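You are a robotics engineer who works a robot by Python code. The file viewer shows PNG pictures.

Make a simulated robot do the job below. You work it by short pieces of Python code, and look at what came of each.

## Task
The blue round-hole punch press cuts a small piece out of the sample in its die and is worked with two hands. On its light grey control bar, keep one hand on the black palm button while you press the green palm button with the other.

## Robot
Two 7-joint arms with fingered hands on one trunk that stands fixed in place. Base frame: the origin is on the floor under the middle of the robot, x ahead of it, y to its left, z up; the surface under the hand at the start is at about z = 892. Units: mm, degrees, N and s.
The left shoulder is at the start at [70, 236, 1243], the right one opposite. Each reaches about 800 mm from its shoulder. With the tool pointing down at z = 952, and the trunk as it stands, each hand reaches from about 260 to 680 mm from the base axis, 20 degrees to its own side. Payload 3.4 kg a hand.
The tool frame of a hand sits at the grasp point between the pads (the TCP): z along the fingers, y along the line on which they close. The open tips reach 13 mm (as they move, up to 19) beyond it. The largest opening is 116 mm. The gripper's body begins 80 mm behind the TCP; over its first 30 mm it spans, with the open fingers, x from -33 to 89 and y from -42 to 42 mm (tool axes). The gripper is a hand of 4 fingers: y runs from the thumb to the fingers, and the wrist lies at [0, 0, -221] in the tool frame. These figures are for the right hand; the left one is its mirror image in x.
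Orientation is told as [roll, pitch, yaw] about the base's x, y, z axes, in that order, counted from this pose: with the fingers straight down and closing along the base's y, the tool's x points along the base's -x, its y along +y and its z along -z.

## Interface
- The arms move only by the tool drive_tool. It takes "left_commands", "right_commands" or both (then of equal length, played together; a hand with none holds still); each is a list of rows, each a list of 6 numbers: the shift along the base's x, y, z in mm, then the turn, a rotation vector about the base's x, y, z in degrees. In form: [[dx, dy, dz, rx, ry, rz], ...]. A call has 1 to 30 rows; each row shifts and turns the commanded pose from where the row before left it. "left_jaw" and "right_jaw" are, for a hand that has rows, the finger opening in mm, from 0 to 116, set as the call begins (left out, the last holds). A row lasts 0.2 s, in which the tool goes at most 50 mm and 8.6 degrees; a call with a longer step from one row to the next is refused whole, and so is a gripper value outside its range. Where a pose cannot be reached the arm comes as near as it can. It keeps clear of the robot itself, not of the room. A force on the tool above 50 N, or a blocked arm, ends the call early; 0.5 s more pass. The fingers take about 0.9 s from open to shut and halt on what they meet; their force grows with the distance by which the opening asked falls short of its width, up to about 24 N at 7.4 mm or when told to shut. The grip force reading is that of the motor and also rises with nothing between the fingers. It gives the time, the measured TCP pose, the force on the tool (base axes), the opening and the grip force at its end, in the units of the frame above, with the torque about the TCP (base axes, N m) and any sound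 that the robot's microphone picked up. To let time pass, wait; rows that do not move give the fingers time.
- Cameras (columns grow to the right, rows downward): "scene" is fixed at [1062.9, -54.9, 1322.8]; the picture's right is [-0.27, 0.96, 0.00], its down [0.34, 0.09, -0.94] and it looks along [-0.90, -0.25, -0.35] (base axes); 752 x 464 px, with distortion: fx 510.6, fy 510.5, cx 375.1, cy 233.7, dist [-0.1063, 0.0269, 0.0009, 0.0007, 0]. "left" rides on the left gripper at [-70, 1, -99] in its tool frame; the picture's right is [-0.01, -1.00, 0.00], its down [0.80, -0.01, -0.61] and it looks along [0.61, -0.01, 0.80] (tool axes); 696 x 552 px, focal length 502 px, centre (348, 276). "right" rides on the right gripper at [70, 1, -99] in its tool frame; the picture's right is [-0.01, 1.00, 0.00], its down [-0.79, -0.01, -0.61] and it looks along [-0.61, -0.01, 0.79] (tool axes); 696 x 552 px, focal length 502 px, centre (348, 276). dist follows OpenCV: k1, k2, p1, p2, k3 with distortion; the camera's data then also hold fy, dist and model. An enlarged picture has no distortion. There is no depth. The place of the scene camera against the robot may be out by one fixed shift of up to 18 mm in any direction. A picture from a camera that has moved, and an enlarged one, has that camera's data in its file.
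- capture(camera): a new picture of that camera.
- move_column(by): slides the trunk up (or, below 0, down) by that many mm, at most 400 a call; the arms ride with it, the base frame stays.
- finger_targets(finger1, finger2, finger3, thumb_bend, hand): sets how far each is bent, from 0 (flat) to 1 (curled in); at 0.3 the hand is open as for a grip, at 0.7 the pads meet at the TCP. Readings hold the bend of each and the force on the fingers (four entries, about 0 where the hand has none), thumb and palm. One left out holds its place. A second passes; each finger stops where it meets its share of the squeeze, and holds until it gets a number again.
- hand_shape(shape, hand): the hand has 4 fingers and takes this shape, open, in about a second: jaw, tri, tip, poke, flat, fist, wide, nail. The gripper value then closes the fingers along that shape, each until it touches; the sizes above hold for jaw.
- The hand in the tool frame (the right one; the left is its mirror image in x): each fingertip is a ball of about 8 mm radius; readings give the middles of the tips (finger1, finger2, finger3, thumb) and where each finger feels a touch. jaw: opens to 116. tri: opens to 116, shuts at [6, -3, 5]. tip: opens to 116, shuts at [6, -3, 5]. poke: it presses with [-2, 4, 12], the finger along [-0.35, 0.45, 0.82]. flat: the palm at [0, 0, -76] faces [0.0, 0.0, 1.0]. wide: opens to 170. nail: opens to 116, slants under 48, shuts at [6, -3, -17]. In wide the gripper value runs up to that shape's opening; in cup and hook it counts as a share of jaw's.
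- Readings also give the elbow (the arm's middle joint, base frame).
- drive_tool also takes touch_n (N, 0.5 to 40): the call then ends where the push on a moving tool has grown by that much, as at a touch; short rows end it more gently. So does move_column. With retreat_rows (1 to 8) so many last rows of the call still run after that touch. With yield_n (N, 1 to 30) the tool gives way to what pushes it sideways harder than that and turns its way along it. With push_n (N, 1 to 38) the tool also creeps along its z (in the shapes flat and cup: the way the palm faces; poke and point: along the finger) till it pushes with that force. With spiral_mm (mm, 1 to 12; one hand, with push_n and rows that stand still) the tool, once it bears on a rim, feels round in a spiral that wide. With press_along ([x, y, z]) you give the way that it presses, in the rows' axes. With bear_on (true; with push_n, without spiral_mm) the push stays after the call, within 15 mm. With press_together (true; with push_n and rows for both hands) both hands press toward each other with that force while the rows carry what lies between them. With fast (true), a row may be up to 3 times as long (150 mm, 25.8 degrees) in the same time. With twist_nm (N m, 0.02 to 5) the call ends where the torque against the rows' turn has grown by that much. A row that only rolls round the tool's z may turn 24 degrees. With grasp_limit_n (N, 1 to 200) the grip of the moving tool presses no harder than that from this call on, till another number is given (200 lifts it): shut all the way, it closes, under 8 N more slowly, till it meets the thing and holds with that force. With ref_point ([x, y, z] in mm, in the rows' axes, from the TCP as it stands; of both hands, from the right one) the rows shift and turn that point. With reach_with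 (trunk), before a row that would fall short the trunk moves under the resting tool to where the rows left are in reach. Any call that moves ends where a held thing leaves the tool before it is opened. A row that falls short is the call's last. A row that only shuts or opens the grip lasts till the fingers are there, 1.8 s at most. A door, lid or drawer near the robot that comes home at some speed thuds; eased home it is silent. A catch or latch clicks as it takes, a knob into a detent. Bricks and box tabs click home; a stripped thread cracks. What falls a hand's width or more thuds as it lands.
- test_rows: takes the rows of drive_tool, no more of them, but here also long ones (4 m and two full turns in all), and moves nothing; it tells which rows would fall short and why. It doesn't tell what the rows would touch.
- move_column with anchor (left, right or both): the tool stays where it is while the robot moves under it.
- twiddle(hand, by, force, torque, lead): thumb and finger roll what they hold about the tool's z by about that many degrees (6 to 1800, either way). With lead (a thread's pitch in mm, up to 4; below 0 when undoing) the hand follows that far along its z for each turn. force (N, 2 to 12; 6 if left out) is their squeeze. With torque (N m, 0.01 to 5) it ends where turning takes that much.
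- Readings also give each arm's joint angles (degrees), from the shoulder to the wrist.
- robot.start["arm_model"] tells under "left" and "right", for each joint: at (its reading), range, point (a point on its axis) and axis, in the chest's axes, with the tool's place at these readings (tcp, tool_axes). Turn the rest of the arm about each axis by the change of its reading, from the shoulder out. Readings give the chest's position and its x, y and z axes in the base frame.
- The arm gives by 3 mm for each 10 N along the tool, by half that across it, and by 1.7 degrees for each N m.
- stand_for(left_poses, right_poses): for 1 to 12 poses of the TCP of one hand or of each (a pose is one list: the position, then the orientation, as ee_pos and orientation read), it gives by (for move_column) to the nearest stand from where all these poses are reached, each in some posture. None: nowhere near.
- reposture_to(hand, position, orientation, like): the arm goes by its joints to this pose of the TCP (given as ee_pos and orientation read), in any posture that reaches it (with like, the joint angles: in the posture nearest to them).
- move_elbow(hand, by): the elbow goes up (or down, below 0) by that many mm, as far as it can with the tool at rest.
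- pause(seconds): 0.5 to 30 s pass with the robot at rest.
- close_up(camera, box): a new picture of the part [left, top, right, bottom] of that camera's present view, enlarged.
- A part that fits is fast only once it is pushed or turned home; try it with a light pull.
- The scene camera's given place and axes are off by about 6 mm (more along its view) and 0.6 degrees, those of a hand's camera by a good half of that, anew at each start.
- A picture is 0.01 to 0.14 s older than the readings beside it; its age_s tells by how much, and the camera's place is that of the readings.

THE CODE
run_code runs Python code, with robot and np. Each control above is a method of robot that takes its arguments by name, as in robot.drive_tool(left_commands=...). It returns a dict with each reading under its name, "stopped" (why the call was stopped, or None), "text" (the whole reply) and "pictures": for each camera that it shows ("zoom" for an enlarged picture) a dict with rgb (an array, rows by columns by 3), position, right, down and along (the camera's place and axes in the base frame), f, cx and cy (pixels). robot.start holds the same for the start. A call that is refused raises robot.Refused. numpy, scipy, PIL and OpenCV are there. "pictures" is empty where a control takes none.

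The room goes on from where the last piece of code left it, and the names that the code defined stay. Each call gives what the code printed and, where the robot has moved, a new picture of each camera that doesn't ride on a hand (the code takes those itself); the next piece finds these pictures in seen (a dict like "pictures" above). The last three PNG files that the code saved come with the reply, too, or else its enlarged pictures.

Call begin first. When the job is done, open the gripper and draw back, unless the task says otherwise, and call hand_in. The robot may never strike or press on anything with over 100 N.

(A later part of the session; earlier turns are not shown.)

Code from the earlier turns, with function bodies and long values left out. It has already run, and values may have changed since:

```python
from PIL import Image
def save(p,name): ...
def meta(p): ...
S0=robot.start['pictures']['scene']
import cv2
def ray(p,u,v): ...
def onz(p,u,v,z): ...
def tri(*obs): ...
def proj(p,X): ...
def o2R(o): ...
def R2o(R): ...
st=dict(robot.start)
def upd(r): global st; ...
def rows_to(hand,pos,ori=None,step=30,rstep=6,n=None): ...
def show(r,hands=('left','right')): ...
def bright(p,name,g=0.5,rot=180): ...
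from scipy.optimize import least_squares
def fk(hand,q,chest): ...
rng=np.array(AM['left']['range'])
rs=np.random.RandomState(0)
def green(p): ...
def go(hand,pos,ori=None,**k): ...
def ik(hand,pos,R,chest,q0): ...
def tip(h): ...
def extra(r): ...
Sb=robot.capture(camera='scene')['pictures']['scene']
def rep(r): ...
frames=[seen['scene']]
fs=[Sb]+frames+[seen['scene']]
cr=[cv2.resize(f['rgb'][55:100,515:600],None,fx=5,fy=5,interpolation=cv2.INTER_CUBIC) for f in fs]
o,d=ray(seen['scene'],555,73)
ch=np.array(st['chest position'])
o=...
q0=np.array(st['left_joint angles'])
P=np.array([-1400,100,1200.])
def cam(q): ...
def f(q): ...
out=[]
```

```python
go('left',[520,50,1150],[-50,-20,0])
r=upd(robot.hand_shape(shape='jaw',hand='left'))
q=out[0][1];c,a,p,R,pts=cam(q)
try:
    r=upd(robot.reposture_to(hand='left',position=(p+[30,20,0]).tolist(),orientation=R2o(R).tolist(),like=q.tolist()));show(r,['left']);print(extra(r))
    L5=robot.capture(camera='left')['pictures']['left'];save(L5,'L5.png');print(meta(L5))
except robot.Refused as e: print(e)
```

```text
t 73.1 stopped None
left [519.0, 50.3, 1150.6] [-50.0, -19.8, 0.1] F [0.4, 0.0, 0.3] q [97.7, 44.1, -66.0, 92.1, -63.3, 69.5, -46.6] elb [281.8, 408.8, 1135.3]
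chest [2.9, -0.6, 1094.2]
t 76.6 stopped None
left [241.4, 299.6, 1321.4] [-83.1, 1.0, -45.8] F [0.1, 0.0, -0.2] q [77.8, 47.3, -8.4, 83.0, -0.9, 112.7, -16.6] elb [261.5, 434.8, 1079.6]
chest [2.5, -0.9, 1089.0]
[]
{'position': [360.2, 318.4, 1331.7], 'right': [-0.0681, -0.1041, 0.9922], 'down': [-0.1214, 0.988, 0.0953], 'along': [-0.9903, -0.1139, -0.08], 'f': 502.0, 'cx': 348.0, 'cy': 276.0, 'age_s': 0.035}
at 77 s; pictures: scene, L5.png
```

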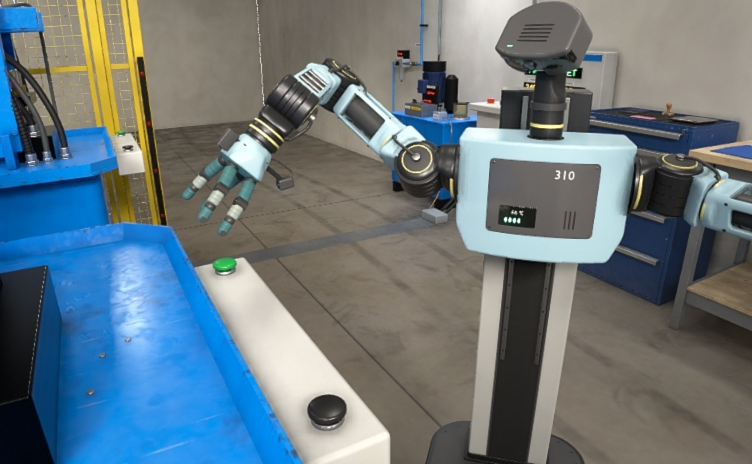

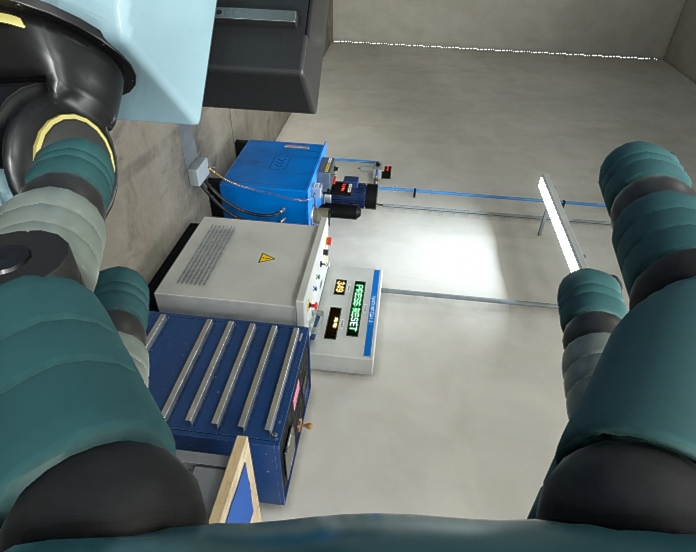

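```python
zp=robot.close_up(camera='left',box=[260,215,420,380])['pictures']['zoom']
Image.fromarray(zp['rgb']).rotate(90,expand=True).resize((int(zp['rgb'].shape[0]*1.6),int(zp['rgb'].shape[1]*1.6)),Image.LANCZOS).save('zp.png')
zq=robot.close_up(camera='left',box=[310,262,400,345])['pictures']['zoom']
Image.fromarray(zq['rgb']).rotate(90,expand=True).save('zq.png')
print(tri((L5,357,307),(seen['scene'],553,73)))
```

```text
(array([-2609.88695589,   155.55381375,  1164.76094411]), [np.float64(0.522945366090373), np.float64(0.5229453660905387)])
at 77 s; pictures: zp.png, zq.png
```

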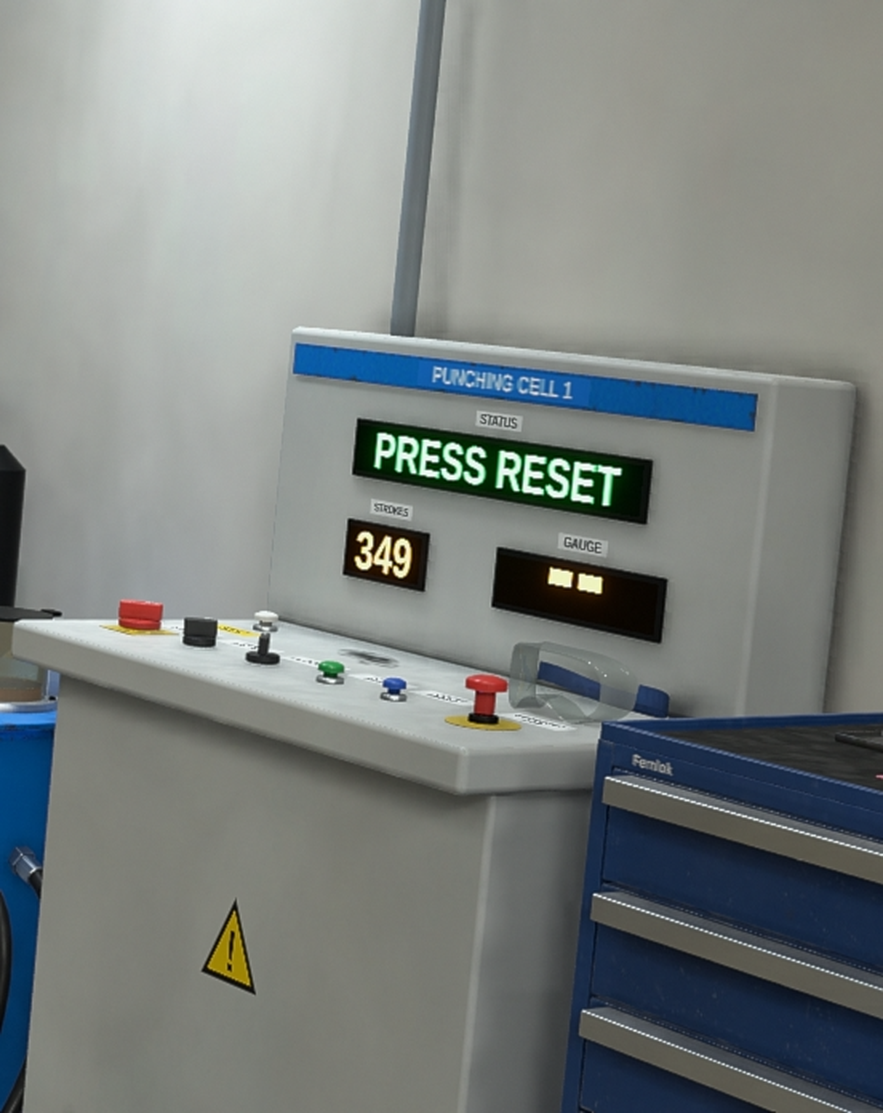

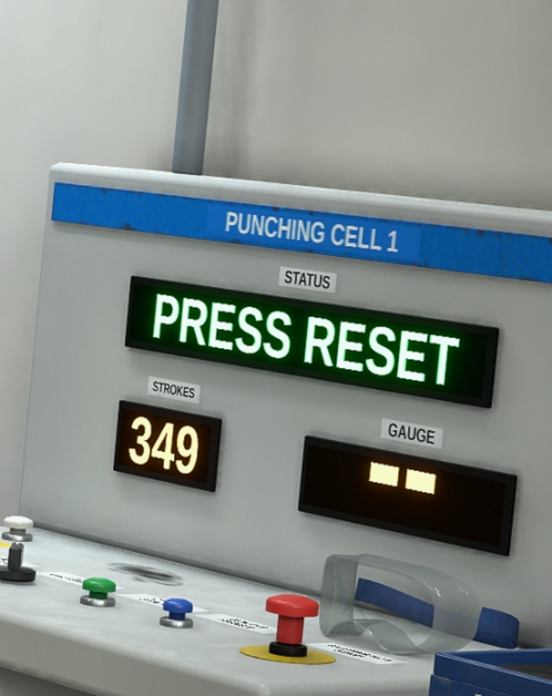

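```python
def g(f): return cv2.GaussianBlur(f['rgb'].astype(np.float32),(0,0),1.5)
fs=frames+[robot.capture(camera='scene')['pictures']['scene']]
b=g(Sb);ds=[]
for f in fs:
    a=g(f);k=np.median((a[130:460,400:460]+1)/(b[130:460,400:460]+1),axis=(0,1))
    d=np.clip(128+(a/k-b)*10,0,255).astype(np.uint8);ds.append(d[:,0:200])
Image.fromarray(np.hstack(ds)).save('fr.png')
cr=[cv2.resize(f['rgb'][40:240,120:180],None,fx=3,fy=3,interpolation=cv2.INTER_CUBIC) for f in [S0,Sb]+fs]
Image.fromarray(np.hstack(cr)).save('fr2.png')
print(onz(S0,163,226,0),onz(S0,128,149,915))
```

```text
[-2076.11920584 -2659.40342508     0.        ] [ -719.09384657 -1662.03017997   915.        ]
at 77 s; pictures: fr.png, fr2.png
```

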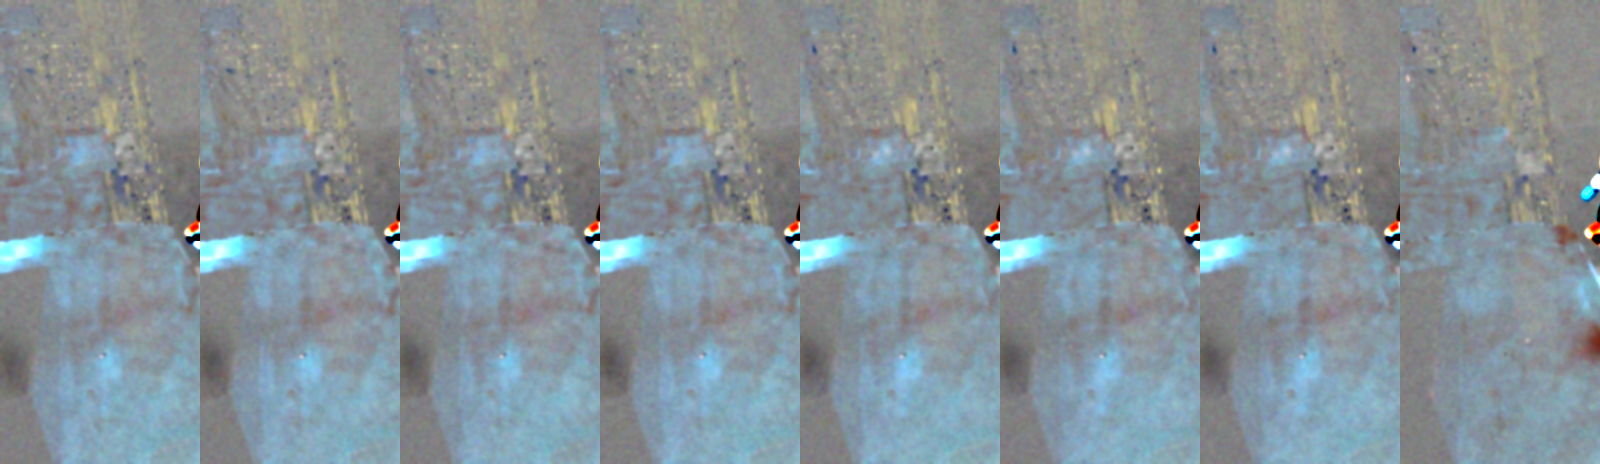

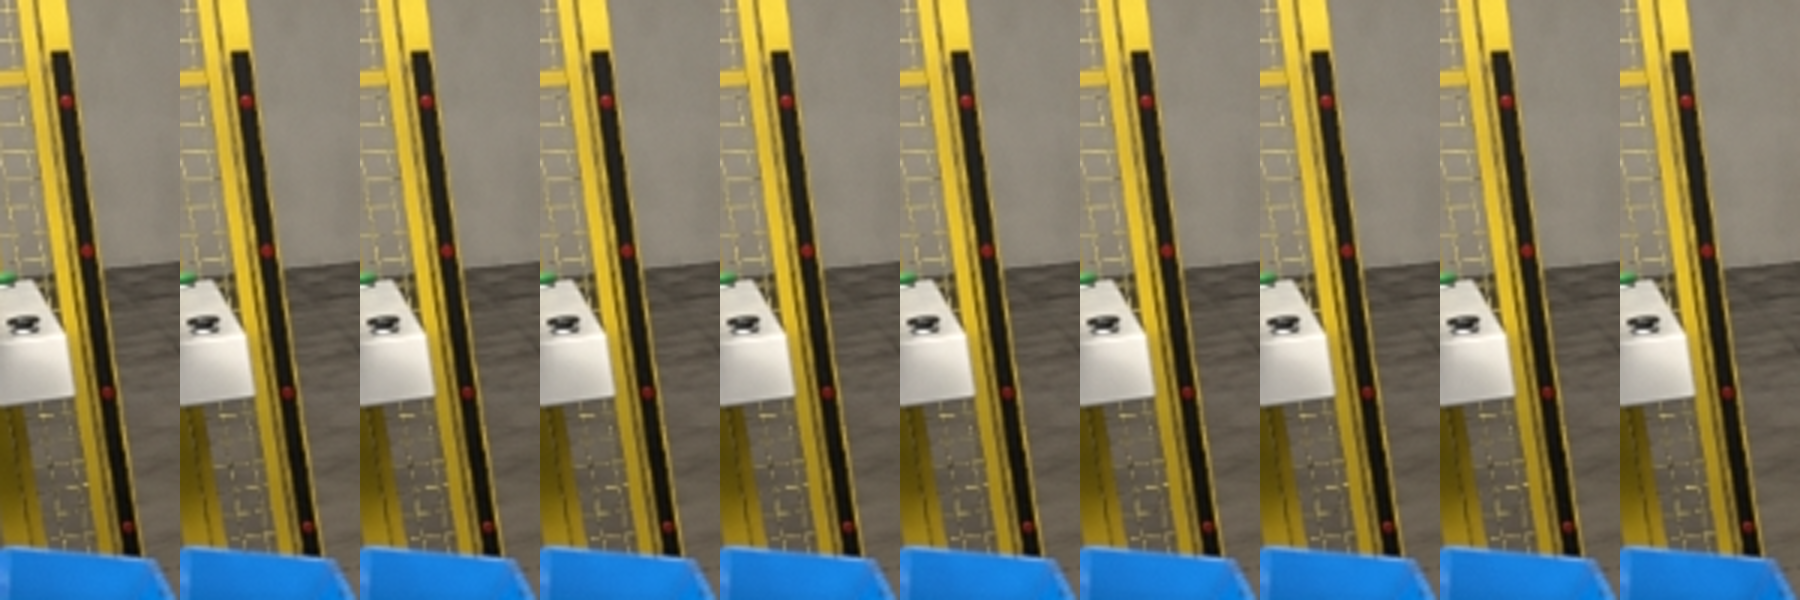

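```python
now=fs[-1]
cr=[cv2.resize(f['rgb'][215:410,0:120],None,fx=3,fy=3,interpolation=cv2.INTER_CUBIC) for f in [S0,Sb,frames[0],frames[-1],now]]
Image.fromarray((255*(np.hstack(cr)/255.)**0.8).astype(np.uint8)).save('fr.png')
for n,f in zip(['start','before']+['hold%d'%i for i in range(7)]+['now'],[S0,Sb]+fs):
    a=f['rgb'].astype(float).sum(2);ref=a[270:290,70:100].mean()
    print(n,round(a[245:257,3:30].mean()/ref,3),round(a[350:375,3:22].mean()/ref,3))
r=upd(robot.pause(seconds=3));print(extra(r))
zq=robot.close_up(camera='left',box=[310,262,400,345])['pictures']['zoom']
Image.fromarray(zq['rgb']).rotate(90,expand=True).save('zq.png')
zb2=robot.close_up(camera='right',box=[285,290,405,345])['pictures']['zoom']; bright(zb2,'zb2.png',0.6)
```

```text
start 0.784 0.114
before 0.788 0.115
hold0 0.899 0.088
hold1 0.91 0.085
hold2 0.91 0.086
hold3 0.91 0.085
hold4 0.914 0.086
hold5 0.914 0.086
hold6 0.914 0.085
now 0.778 0.113
[]
at 80 s; pictures: scene, fr.png, zq.png, zb2.png
```

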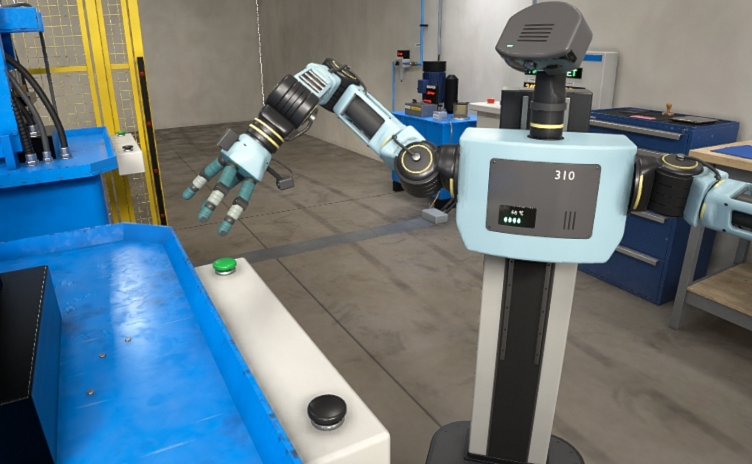

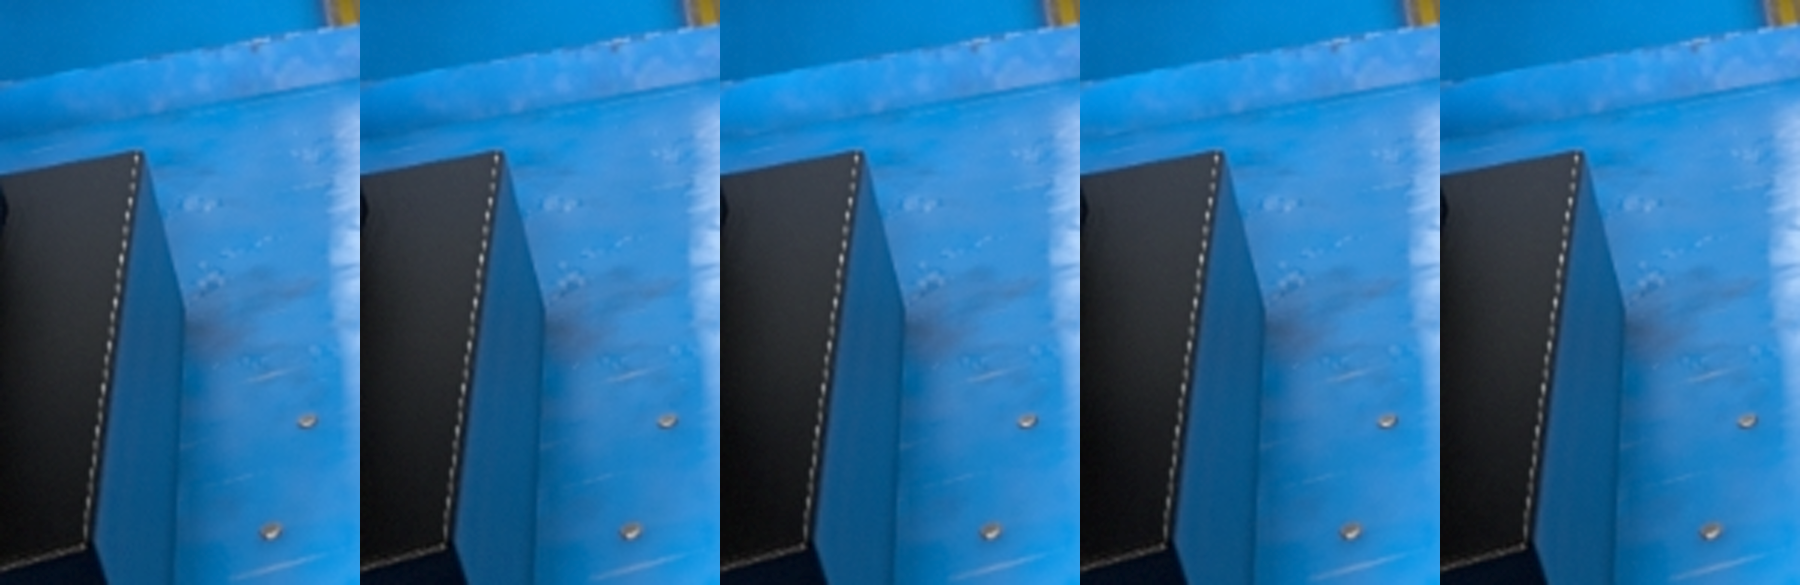

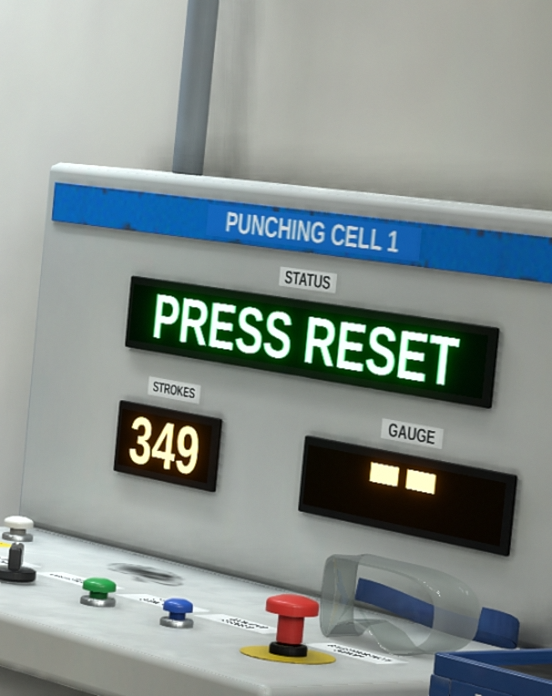

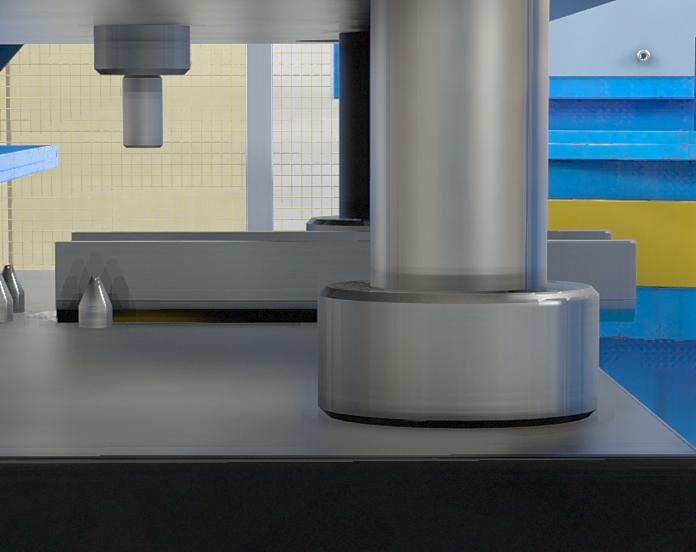

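```python
r=go('right',[330,-420,1090],[0,0,0])
r=upd(robot.move_column(by=150));show(r);print(extra(r))
print(st['left_opening'],st['right_opening'])
zz=robot.close_up(camera='scene',box=[130,220,430,464])['pictures']['zoom']; save(zz,'z.png')
zq=robot.close_up(camera='left',box=[260,230,400,370])['pictures']['zoom']
Image.fromarray(zq['rgb']).rotate(90,expand=True).save('zq.png')
```

```text
t 82.4 stopped None
right [329.6, -419.4, 1088.6] [0.1, -0.1, 0.2] F [-0.6, -0.9, -0.6] q [24.4, 123.4, -3.7, 108.2, -53.1, 100.7, 103.3] elb [36.7, -465.3, 1235.9]
chest [2.6, -1.0, 1089.0]
t 84.9 stopped None
left [242.4, 299.9, 1470.6] [-83.1, 1.0, -45.8] F [0.2, -0.1, 0.2] q [78.3, 47.0, -8.4, 82.5, -1.1, 112.8, -16.3] elb [261.8, 434.0, 1226.0]
right [329.2, -420.9, 1239.3] [0.1, -0.1, 0.1] F [0.7, -0.6, -0.2] q [24.1, 123.4, -3.2, 107.8, -53.0, 101.0, 103.2] elb [33.4, -463.9, 1386.8]
chest [3.0, -0.6, 1238.2]
[]
115.8 115.6
at 85 s; pictures: scene, z.png, zq.png
```

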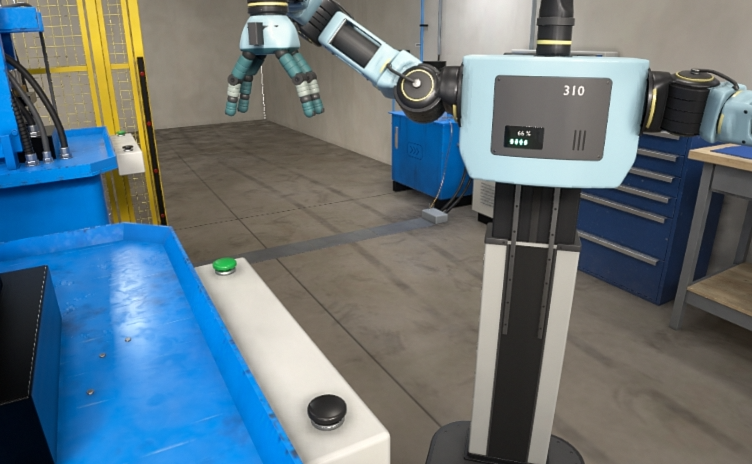

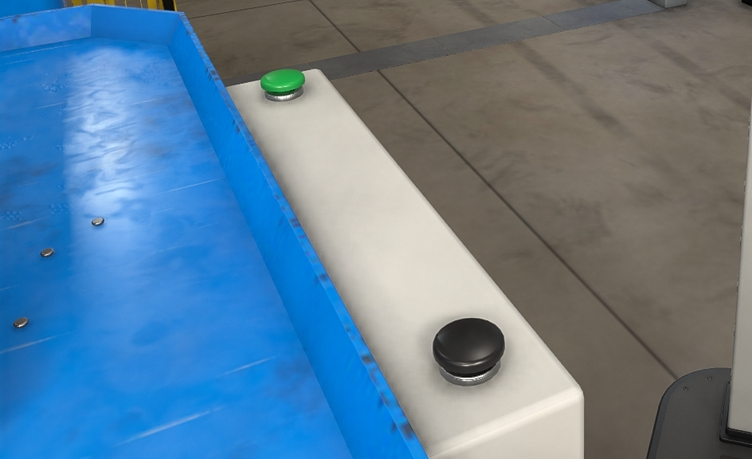

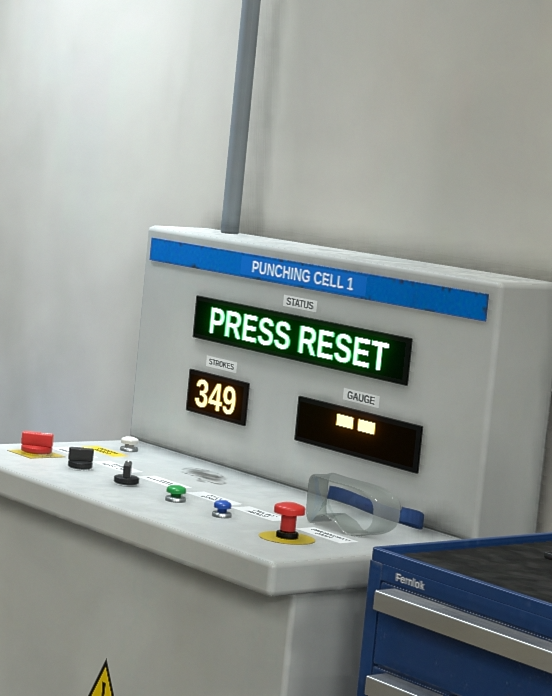

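Request:
hand_in()

```text
Handed in.
```

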